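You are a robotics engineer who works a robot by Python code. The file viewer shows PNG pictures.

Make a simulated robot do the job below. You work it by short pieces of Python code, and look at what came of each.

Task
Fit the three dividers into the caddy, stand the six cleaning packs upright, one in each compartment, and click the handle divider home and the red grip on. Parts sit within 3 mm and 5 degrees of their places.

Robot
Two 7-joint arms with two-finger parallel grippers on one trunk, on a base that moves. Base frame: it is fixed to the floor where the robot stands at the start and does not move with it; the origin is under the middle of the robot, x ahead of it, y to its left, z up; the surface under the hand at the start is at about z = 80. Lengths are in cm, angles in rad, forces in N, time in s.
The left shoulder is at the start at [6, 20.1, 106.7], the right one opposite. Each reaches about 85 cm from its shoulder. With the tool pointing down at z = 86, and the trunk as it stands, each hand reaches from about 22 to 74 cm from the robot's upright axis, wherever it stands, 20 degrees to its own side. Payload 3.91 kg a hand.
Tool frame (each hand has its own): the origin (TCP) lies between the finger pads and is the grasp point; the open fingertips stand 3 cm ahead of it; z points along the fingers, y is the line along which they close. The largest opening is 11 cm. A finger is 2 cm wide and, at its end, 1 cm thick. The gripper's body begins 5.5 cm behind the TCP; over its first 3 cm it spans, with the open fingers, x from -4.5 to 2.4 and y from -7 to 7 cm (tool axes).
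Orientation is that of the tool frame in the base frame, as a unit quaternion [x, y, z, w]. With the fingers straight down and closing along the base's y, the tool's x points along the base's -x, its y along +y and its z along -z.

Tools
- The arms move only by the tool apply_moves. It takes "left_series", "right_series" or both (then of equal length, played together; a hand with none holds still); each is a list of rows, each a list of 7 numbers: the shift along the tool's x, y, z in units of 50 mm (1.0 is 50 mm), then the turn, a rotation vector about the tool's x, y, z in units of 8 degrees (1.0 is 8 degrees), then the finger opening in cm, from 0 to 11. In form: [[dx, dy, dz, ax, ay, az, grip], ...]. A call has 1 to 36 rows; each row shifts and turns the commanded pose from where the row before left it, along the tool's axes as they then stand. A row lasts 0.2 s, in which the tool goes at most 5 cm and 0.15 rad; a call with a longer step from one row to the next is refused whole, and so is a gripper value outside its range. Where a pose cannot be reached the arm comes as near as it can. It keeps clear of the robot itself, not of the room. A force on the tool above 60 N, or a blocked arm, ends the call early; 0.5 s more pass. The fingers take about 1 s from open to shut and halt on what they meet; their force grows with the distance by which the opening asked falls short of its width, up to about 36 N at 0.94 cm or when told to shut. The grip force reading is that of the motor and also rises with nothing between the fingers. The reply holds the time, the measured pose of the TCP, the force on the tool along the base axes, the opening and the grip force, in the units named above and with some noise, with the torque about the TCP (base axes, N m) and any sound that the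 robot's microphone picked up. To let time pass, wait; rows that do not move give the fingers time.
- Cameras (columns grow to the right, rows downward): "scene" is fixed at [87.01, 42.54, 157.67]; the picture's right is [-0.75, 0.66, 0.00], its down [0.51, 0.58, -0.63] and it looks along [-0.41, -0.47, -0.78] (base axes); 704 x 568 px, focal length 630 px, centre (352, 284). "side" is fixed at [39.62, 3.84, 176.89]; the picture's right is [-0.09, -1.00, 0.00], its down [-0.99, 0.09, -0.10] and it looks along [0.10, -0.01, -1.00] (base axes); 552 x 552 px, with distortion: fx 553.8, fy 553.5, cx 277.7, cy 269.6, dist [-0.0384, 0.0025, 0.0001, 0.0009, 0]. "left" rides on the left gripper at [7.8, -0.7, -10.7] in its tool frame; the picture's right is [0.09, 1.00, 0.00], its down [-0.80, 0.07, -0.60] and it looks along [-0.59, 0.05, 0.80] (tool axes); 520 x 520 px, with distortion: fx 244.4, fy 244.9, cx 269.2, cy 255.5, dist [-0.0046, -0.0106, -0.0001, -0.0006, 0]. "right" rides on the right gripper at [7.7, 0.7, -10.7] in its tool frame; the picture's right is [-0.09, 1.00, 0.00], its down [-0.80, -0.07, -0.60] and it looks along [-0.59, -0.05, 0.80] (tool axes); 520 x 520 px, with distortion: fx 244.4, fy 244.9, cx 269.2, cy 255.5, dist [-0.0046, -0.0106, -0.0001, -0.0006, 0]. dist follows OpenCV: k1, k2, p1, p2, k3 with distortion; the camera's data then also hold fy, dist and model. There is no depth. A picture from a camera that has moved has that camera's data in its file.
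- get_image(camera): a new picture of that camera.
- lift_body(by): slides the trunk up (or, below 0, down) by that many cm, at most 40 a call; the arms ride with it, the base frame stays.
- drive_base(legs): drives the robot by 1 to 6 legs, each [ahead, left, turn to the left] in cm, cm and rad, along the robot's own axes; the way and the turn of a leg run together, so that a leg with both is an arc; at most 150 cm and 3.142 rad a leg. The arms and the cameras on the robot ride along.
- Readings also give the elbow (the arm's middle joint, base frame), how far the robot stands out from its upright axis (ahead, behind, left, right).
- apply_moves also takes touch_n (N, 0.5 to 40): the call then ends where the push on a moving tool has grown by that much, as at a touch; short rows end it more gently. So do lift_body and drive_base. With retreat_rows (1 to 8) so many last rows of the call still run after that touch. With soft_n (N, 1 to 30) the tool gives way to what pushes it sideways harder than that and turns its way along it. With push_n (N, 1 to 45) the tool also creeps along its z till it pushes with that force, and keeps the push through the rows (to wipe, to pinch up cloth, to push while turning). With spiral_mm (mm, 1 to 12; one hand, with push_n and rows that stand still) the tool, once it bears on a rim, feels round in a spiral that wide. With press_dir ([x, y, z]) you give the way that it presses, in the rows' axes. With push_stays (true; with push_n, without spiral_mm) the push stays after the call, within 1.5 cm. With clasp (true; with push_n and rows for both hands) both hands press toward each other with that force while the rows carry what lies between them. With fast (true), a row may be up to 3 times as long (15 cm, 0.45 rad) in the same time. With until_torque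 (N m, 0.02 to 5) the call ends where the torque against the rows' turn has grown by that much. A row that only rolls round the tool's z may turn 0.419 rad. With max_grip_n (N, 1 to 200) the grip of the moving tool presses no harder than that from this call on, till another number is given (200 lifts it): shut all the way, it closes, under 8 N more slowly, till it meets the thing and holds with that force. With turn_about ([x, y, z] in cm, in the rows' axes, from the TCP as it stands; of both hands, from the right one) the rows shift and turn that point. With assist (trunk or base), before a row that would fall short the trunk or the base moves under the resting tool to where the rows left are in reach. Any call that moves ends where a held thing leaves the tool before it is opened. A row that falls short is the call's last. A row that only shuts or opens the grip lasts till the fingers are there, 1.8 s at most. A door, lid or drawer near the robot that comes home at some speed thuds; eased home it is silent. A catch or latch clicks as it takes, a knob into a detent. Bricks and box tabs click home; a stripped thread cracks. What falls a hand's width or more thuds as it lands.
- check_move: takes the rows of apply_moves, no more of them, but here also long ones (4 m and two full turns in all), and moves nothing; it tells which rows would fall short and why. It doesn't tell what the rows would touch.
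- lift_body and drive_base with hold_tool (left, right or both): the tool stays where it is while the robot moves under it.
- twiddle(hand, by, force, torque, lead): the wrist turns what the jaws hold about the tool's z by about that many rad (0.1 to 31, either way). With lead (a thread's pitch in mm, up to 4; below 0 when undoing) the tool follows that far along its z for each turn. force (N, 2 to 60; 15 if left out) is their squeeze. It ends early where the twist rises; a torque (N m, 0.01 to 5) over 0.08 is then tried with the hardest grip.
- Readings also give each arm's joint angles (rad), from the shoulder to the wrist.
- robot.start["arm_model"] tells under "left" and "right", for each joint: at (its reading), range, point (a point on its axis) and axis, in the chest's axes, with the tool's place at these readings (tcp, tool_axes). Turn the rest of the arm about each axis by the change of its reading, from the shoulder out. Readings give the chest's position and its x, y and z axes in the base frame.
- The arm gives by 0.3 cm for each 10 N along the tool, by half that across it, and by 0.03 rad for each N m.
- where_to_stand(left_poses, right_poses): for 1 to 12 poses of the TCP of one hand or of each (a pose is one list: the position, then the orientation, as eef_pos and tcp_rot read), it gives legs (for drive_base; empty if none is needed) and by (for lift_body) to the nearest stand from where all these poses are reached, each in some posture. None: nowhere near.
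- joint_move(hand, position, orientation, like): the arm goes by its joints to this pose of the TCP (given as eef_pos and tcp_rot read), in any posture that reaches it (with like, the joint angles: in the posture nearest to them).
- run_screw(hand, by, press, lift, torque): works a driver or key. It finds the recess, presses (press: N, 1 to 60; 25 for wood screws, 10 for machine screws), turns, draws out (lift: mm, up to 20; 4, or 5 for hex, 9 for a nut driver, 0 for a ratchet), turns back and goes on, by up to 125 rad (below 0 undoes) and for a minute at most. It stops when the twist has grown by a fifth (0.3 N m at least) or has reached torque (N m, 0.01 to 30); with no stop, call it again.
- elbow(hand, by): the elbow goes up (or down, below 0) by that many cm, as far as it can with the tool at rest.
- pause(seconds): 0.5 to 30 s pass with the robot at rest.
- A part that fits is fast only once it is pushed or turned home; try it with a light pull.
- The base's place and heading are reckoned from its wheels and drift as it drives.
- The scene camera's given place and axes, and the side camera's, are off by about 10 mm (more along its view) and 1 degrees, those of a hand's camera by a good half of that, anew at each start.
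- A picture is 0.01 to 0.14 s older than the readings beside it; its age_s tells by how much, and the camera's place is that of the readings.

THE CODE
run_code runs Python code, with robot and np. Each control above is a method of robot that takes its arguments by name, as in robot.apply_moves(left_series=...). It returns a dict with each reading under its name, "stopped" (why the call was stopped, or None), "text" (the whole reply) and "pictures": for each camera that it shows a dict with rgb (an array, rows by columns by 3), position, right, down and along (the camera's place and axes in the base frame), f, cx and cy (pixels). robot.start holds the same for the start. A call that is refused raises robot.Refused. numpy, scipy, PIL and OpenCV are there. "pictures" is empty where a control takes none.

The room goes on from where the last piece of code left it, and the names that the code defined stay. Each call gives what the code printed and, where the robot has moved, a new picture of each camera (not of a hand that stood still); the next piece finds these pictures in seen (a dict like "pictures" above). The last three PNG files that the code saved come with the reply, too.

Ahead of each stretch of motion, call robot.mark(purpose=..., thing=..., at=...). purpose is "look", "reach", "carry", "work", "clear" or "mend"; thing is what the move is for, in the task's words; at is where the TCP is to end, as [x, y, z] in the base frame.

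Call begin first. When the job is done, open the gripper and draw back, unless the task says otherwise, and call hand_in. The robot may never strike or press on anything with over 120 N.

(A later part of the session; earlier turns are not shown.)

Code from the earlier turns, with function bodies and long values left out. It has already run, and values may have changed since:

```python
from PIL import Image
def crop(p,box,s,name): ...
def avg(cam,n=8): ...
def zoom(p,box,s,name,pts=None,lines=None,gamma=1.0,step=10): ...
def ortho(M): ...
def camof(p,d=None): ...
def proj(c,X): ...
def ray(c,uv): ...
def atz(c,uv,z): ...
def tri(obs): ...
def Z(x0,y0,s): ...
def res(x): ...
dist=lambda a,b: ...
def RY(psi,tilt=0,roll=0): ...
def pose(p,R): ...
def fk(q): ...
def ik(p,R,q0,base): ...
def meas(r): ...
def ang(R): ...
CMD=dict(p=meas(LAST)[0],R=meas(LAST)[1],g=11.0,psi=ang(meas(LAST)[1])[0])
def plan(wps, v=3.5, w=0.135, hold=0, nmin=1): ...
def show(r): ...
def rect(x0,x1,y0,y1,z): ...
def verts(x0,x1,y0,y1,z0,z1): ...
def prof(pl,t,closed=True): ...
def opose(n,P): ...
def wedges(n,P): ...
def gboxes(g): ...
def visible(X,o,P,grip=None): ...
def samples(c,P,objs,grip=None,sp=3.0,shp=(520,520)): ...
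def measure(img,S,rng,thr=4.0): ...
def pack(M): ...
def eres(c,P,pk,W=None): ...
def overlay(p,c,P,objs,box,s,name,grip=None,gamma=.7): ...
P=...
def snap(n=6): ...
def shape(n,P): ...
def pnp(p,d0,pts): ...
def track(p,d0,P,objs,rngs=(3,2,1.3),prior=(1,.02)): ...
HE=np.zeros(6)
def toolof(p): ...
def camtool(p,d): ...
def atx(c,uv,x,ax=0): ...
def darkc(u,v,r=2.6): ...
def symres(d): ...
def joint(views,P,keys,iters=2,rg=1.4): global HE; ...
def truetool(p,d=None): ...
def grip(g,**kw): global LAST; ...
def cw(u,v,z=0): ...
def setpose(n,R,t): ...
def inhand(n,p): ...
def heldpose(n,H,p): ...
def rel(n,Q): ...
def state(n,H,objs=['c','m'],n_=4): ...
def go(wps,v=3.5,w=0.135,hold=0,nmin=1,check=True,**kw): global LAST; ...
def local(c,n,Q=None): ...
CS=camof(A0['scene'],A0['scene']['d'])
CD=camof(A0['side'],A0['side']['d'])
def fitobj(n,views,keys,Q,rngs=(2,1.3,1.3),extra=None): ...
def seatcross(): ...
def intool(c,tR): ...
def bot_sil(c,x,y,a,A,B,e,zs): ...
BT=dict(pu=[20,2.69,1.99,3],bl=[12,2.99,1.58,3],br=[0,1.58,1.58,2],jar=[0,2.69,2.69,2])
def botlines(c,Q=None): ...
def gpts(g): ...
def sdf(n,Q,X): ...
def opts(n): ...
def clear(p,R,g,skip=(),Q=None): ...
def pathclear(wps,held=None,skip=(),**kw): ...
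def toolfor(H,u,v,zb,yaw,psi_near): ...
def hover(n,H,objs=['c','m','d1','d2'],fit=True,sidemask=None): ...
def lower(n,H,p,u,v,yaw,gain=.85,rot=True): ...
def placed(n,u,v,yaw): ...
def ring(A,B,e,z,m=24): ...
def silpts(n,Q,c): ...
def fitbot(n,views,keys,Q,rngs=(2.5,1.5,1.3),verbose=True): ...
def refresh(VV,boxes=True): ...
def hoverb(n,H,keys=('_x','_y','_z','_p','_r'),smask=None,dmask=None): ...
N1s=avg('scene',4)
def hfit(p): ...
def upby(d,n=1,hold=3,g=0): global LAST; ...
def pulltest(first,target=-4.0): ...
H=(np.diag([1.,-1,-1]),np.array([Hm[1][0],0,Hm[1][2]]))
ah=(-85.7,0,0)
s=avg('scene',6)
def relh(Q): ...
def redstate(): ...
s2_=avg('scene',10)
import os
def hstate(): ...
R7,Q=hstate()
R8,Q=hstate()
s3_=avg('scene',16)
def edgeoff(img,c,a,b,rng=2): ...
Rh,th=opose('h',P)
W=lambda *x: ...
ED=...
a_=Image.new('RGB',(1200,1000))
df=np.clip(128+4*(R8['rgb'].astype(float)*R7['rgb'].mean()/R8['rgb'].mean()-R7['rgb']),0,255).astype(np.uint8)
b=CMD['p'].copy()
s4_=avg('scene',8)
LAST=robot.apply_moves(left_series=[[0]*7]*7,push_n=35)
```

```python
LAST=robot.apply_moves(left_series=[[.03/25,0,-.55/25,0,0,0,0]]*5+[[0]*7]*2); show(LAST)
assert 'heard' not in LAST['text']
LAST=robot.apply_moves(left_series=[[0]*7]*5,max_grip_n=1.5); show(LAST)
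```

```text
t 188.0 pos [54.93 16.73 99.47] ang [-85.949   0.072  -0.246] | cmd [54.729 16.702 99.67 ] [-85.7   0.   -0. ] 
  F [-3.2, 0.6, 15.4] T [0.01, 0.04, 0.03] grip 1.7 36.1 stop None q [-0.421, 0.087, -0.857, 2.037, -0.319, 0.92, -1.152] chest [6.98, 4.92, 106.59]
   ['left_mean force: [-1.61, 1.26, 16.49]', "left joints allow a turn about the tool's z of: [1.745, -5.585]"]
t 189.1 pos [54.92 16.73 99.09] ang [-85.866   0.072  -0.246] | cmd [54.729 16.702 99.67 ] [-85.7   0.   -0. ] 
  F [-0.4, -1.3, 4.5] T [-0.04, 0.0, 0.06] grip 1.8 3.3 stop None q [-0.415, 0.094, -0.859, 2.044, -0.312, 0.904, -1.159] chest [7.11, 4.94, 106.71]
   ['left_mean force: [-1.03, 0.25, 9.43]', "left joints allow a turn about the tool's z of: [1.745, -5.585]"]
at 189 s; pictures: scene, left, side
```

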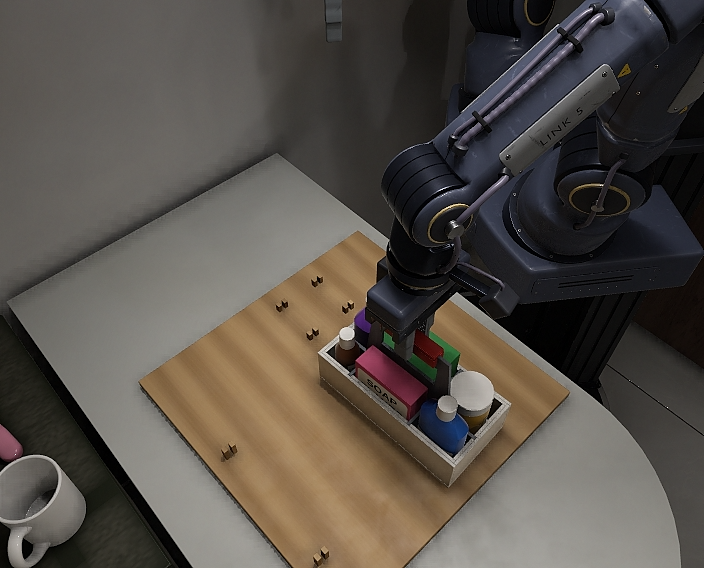

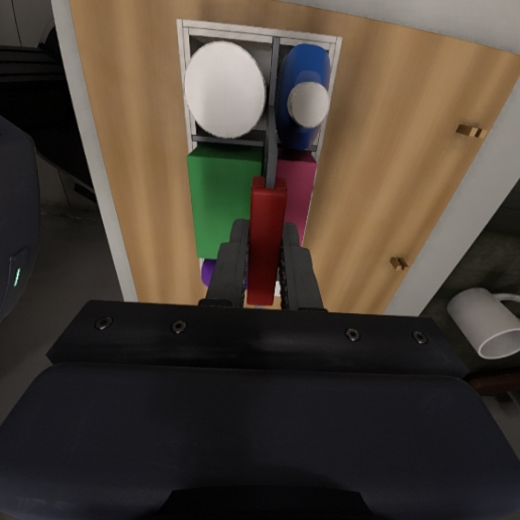

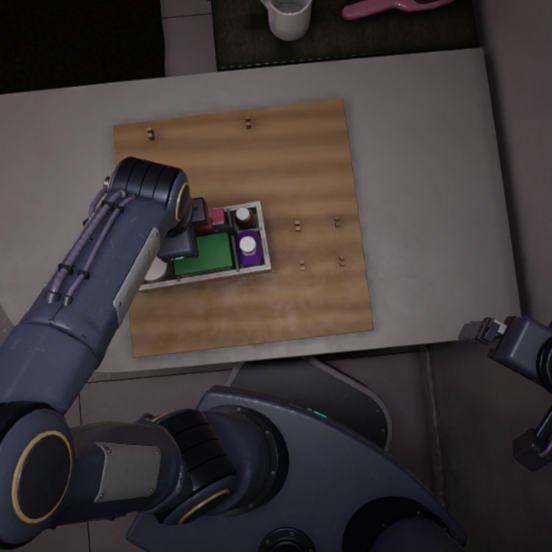

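```python
LAST=robot.apply_moves(left_series=[[0]*7]*4,max_grip_n=1); show(LAST)
```

```text
t 190.0 pos [54.92 16.74 99.07] ang [-85.949   0.072  -0.246] | cmd [54.729 16.702 99.67 ] [-85.7   0.   -0. ] 
  F [0.5, -1.2, 4.0] T [-0.01, 0.04, 0.01] grip 1.8 3.4 stop None q [-0.414, 0.094, -0.859, 2.046, -0.312, 0.902, -1.159] chest [7.11, 4.94, 106.71]
   ['left_mean force: [-0.45, -1.28, 4.1]', "left joints allow a turn about the tool's z of: [1.745, -5.585]"]
at 190 s; pictures: scene, side
```

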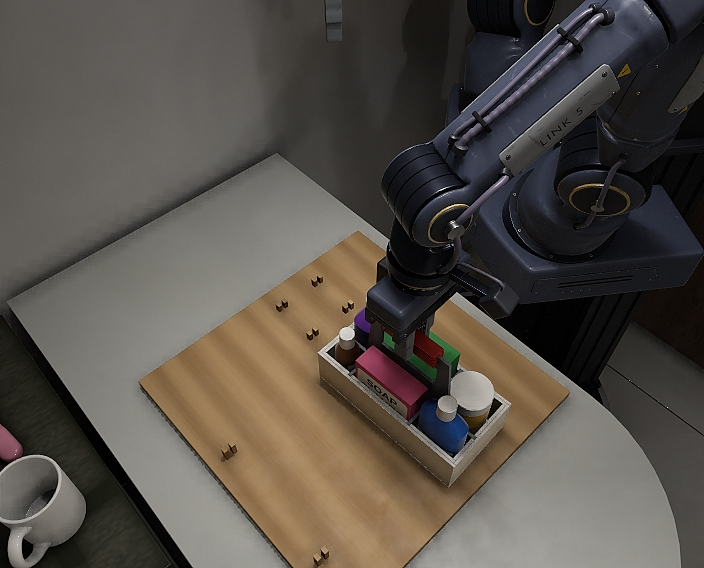

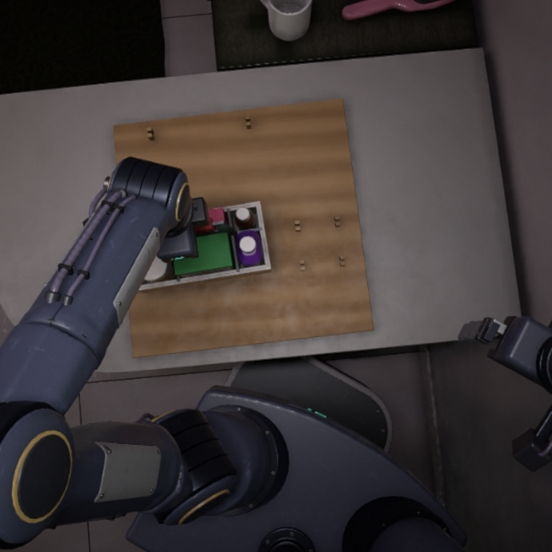

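```python
robot.mark(purpose='work',thing='red grip',at=[54.87,16.78,99.2])
LAST=robot.apply_moves(left_series=[[-.02/15,0,-.22/15,0,0,0,0]]*3+[[0]*7]*4); show(LAST)
```

```text
t 191.5 pos [54.93 16.76 99.1 ] ang [-85.866  -0.084  -0.078] | cmd [54.729 16.702 99.67 ] [-85.7   0.   -0. ] 
  F [-1.6, -1.7, -4.3] T [-0.01, 0.01, 0.0] grip 1.8 3.5 stop None q [-0.414, 0.094, -0.859, 2.044, -0.312, 0.906, -1.159] chest [7.14, 4.95, 106.71]
   ['left_mean force: [-1.15, -1.76, -4.01]', "left joints allow a turn about the tool's z of: [1.745, -5.585]"]
at 192 s; pictures: scene, side
```

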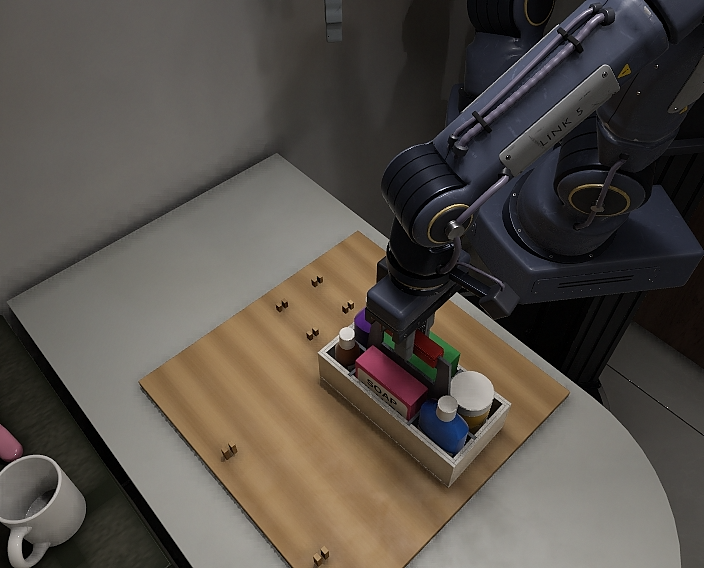

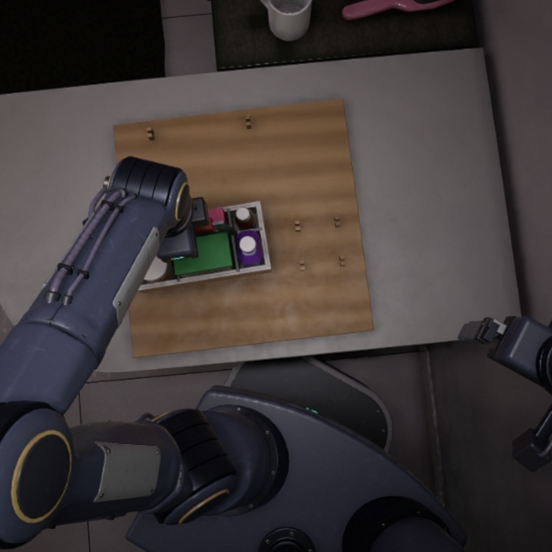

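```python
robot.mark(purpose='clear',thing='red grip',at=[52,27,114])
grip(4.5)
assert LAST['left_grip_width']>3.5 and 'heard' not in LAST['text']
CMD['p']=np.array([54.8,16.74,99.2]); b=CMD['p'].copy()
wp=[(b+[0,0,5],ah,7),([52,27,114],-80,11)]
r=go(wp,v=3,max_grip_n=200)
E1=snap(); Es=avg('scene',12); Ed=avg('side',12)
E1['d']=track(E1,HE,P,['c','m','g','p'],prior=(.1,.003))
P.update(setpose('r',opose('h',P)[0],opose('h',P)[1]+[0,0.06,P['hH']-1.6]))
VV=[(Es,CS),(Ed,CD),(E1,camof(E1,E1['d']))]
refresh(VV)
for n in ('d1','d2','r'):
    P.update(fitobj(n,VV,[n+k for k in('_x','_y','_z','_a')],P)); print(n,rel(n,P))
for n in BT:
    P.update(fitbot(n,VV,[n+k for k in('_x','_y','_z')],P,verbose=False)); print(n,rel(n,P)[0])
print([round(float(edgeoff(Es['rgb'],CS,a,b_,1.3)),3) for a,b_ in ED.values()])
zoom(Es,(305,275,525,495),5,'a.png',gamma=.8); zoom(Ed,(110,185,290,305),7,'b.png',gamma=.8)
```

```text
t 192.7 pos [54.87 16.88 99.14] ang [-86.028  -0.078   0.084] | cmd [54.729 16.702 99.67 ] [-85.7   0.   -0. ] 
  F [0.1, 0.7, -0.8] T [0.01, -0.01, 0.0] grip 4.49 0.1 stop None q [-0.414, 0.093, -0.857, 2.042, -0.312, 0.909, -1.159] chest [7.14, 4.96, 106.71]
   ['left_mean force: [-0.55, -0.42, -0.96]', "left joints allow a turn about the tool's z of: [1.745, -5.585]"]
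t 195.1 pos [ 52.02  27.15 113.73] ang [-80.183  -0.088  -0.074] | cmd [ 52.  27. 114.] [-80.   0.  -0.] 
  F [-0.2, -0.6, 0.4] T [0.01, 0.0, 0.0] grip 10.98 0.1 stop None q [-0.44, -0.393, -0.688, 1.789, -0.585, 1.574, -1.049] chest [7.24, 4.99, 106.75]
   ["left joints allow a turn about the tool's z of: [2.269, -4.363]"]
caddy [53.823, 16.583, 3.969]
handle (array([ 1.053, -0.031,  0.563]), array([-90.005,  -0.031,  -0.108]))
g (array([-2.012, -0.959,  0.649]), array([-89.642,   0.   ,   0.   ]))
p (array([ 3.281, -0.802,  0.707]), array([90.274,  0.   ,  0.   ]))
d1 (array([-0.   ,  3.977,  0.661]), array([0.033, 0.   , 0.   ]))
d2 (array([-0.   , -5.894,  0.649]), array([-0.051,  0.   ,  0.   ]))
r (array([ 1.084, -0.023, 15.282]), array([-89.783,   0.075,  -0.021]))
pu [-2.113 -8.462  0.552]
bl [3.079 7.401 0.619]
br [ 3.12  -8.361  0.614]
jar [-2.089  7.387  0.591]
[-0.131, -0.176, -0.126, -0.139, -0.078]
at 195 s; pictures: scene, left, side, a.png, b.png
```

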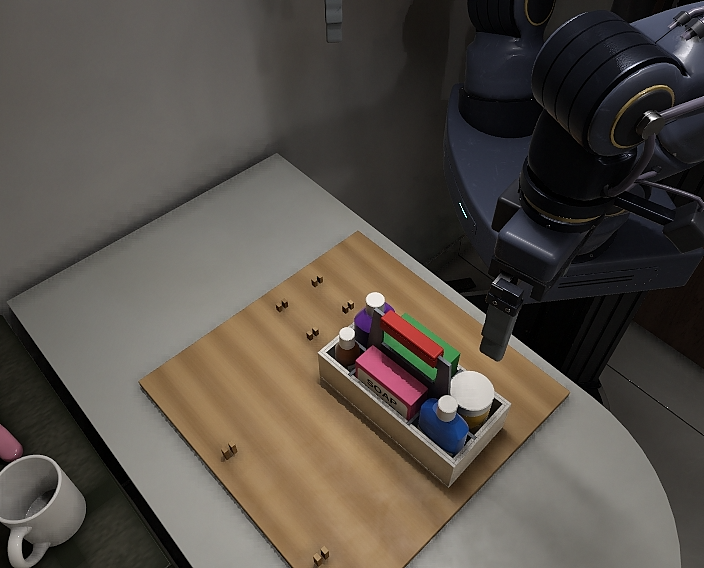

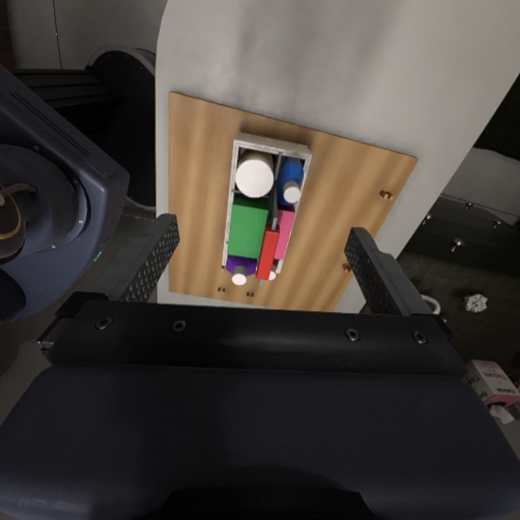

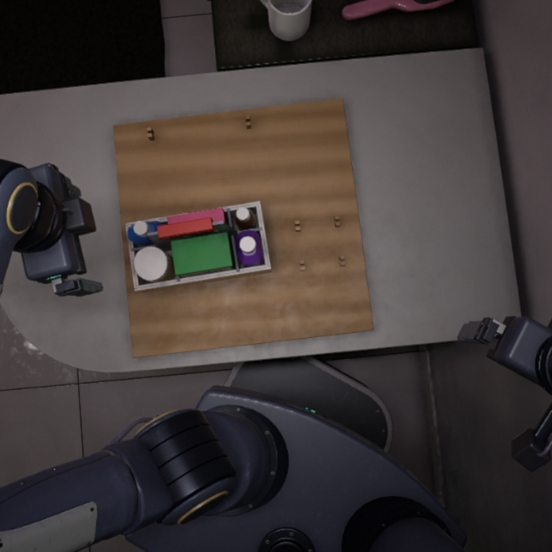

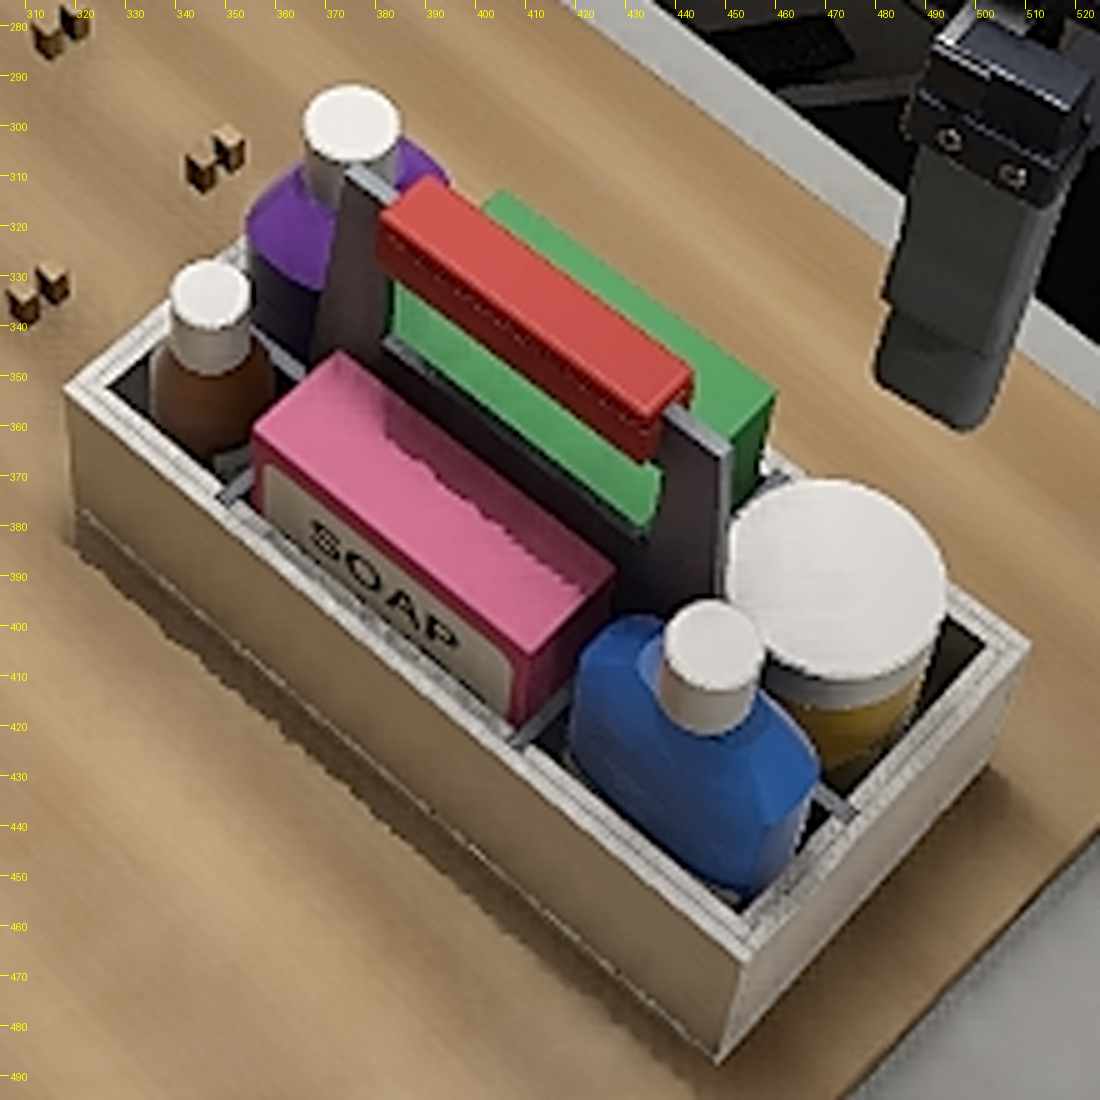

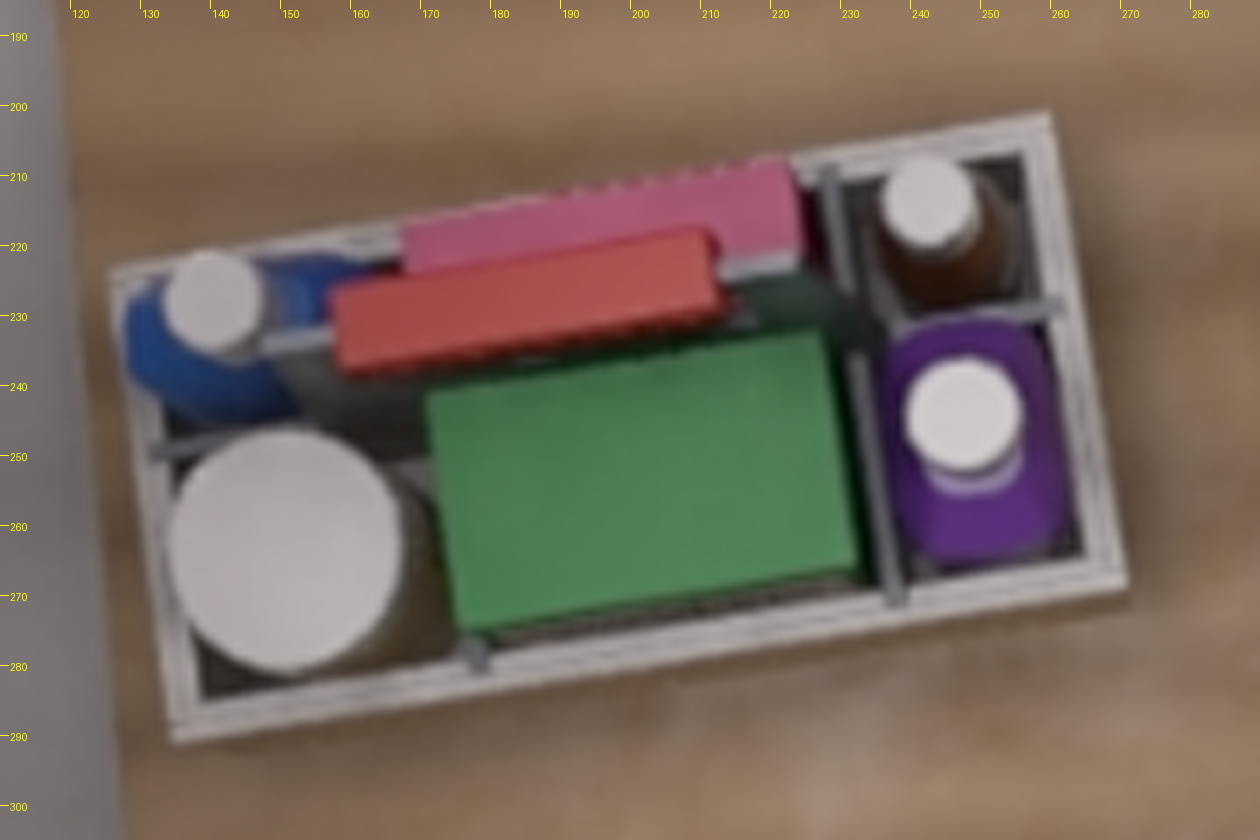

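Request:
hand_in()

```text
Handed in.
```

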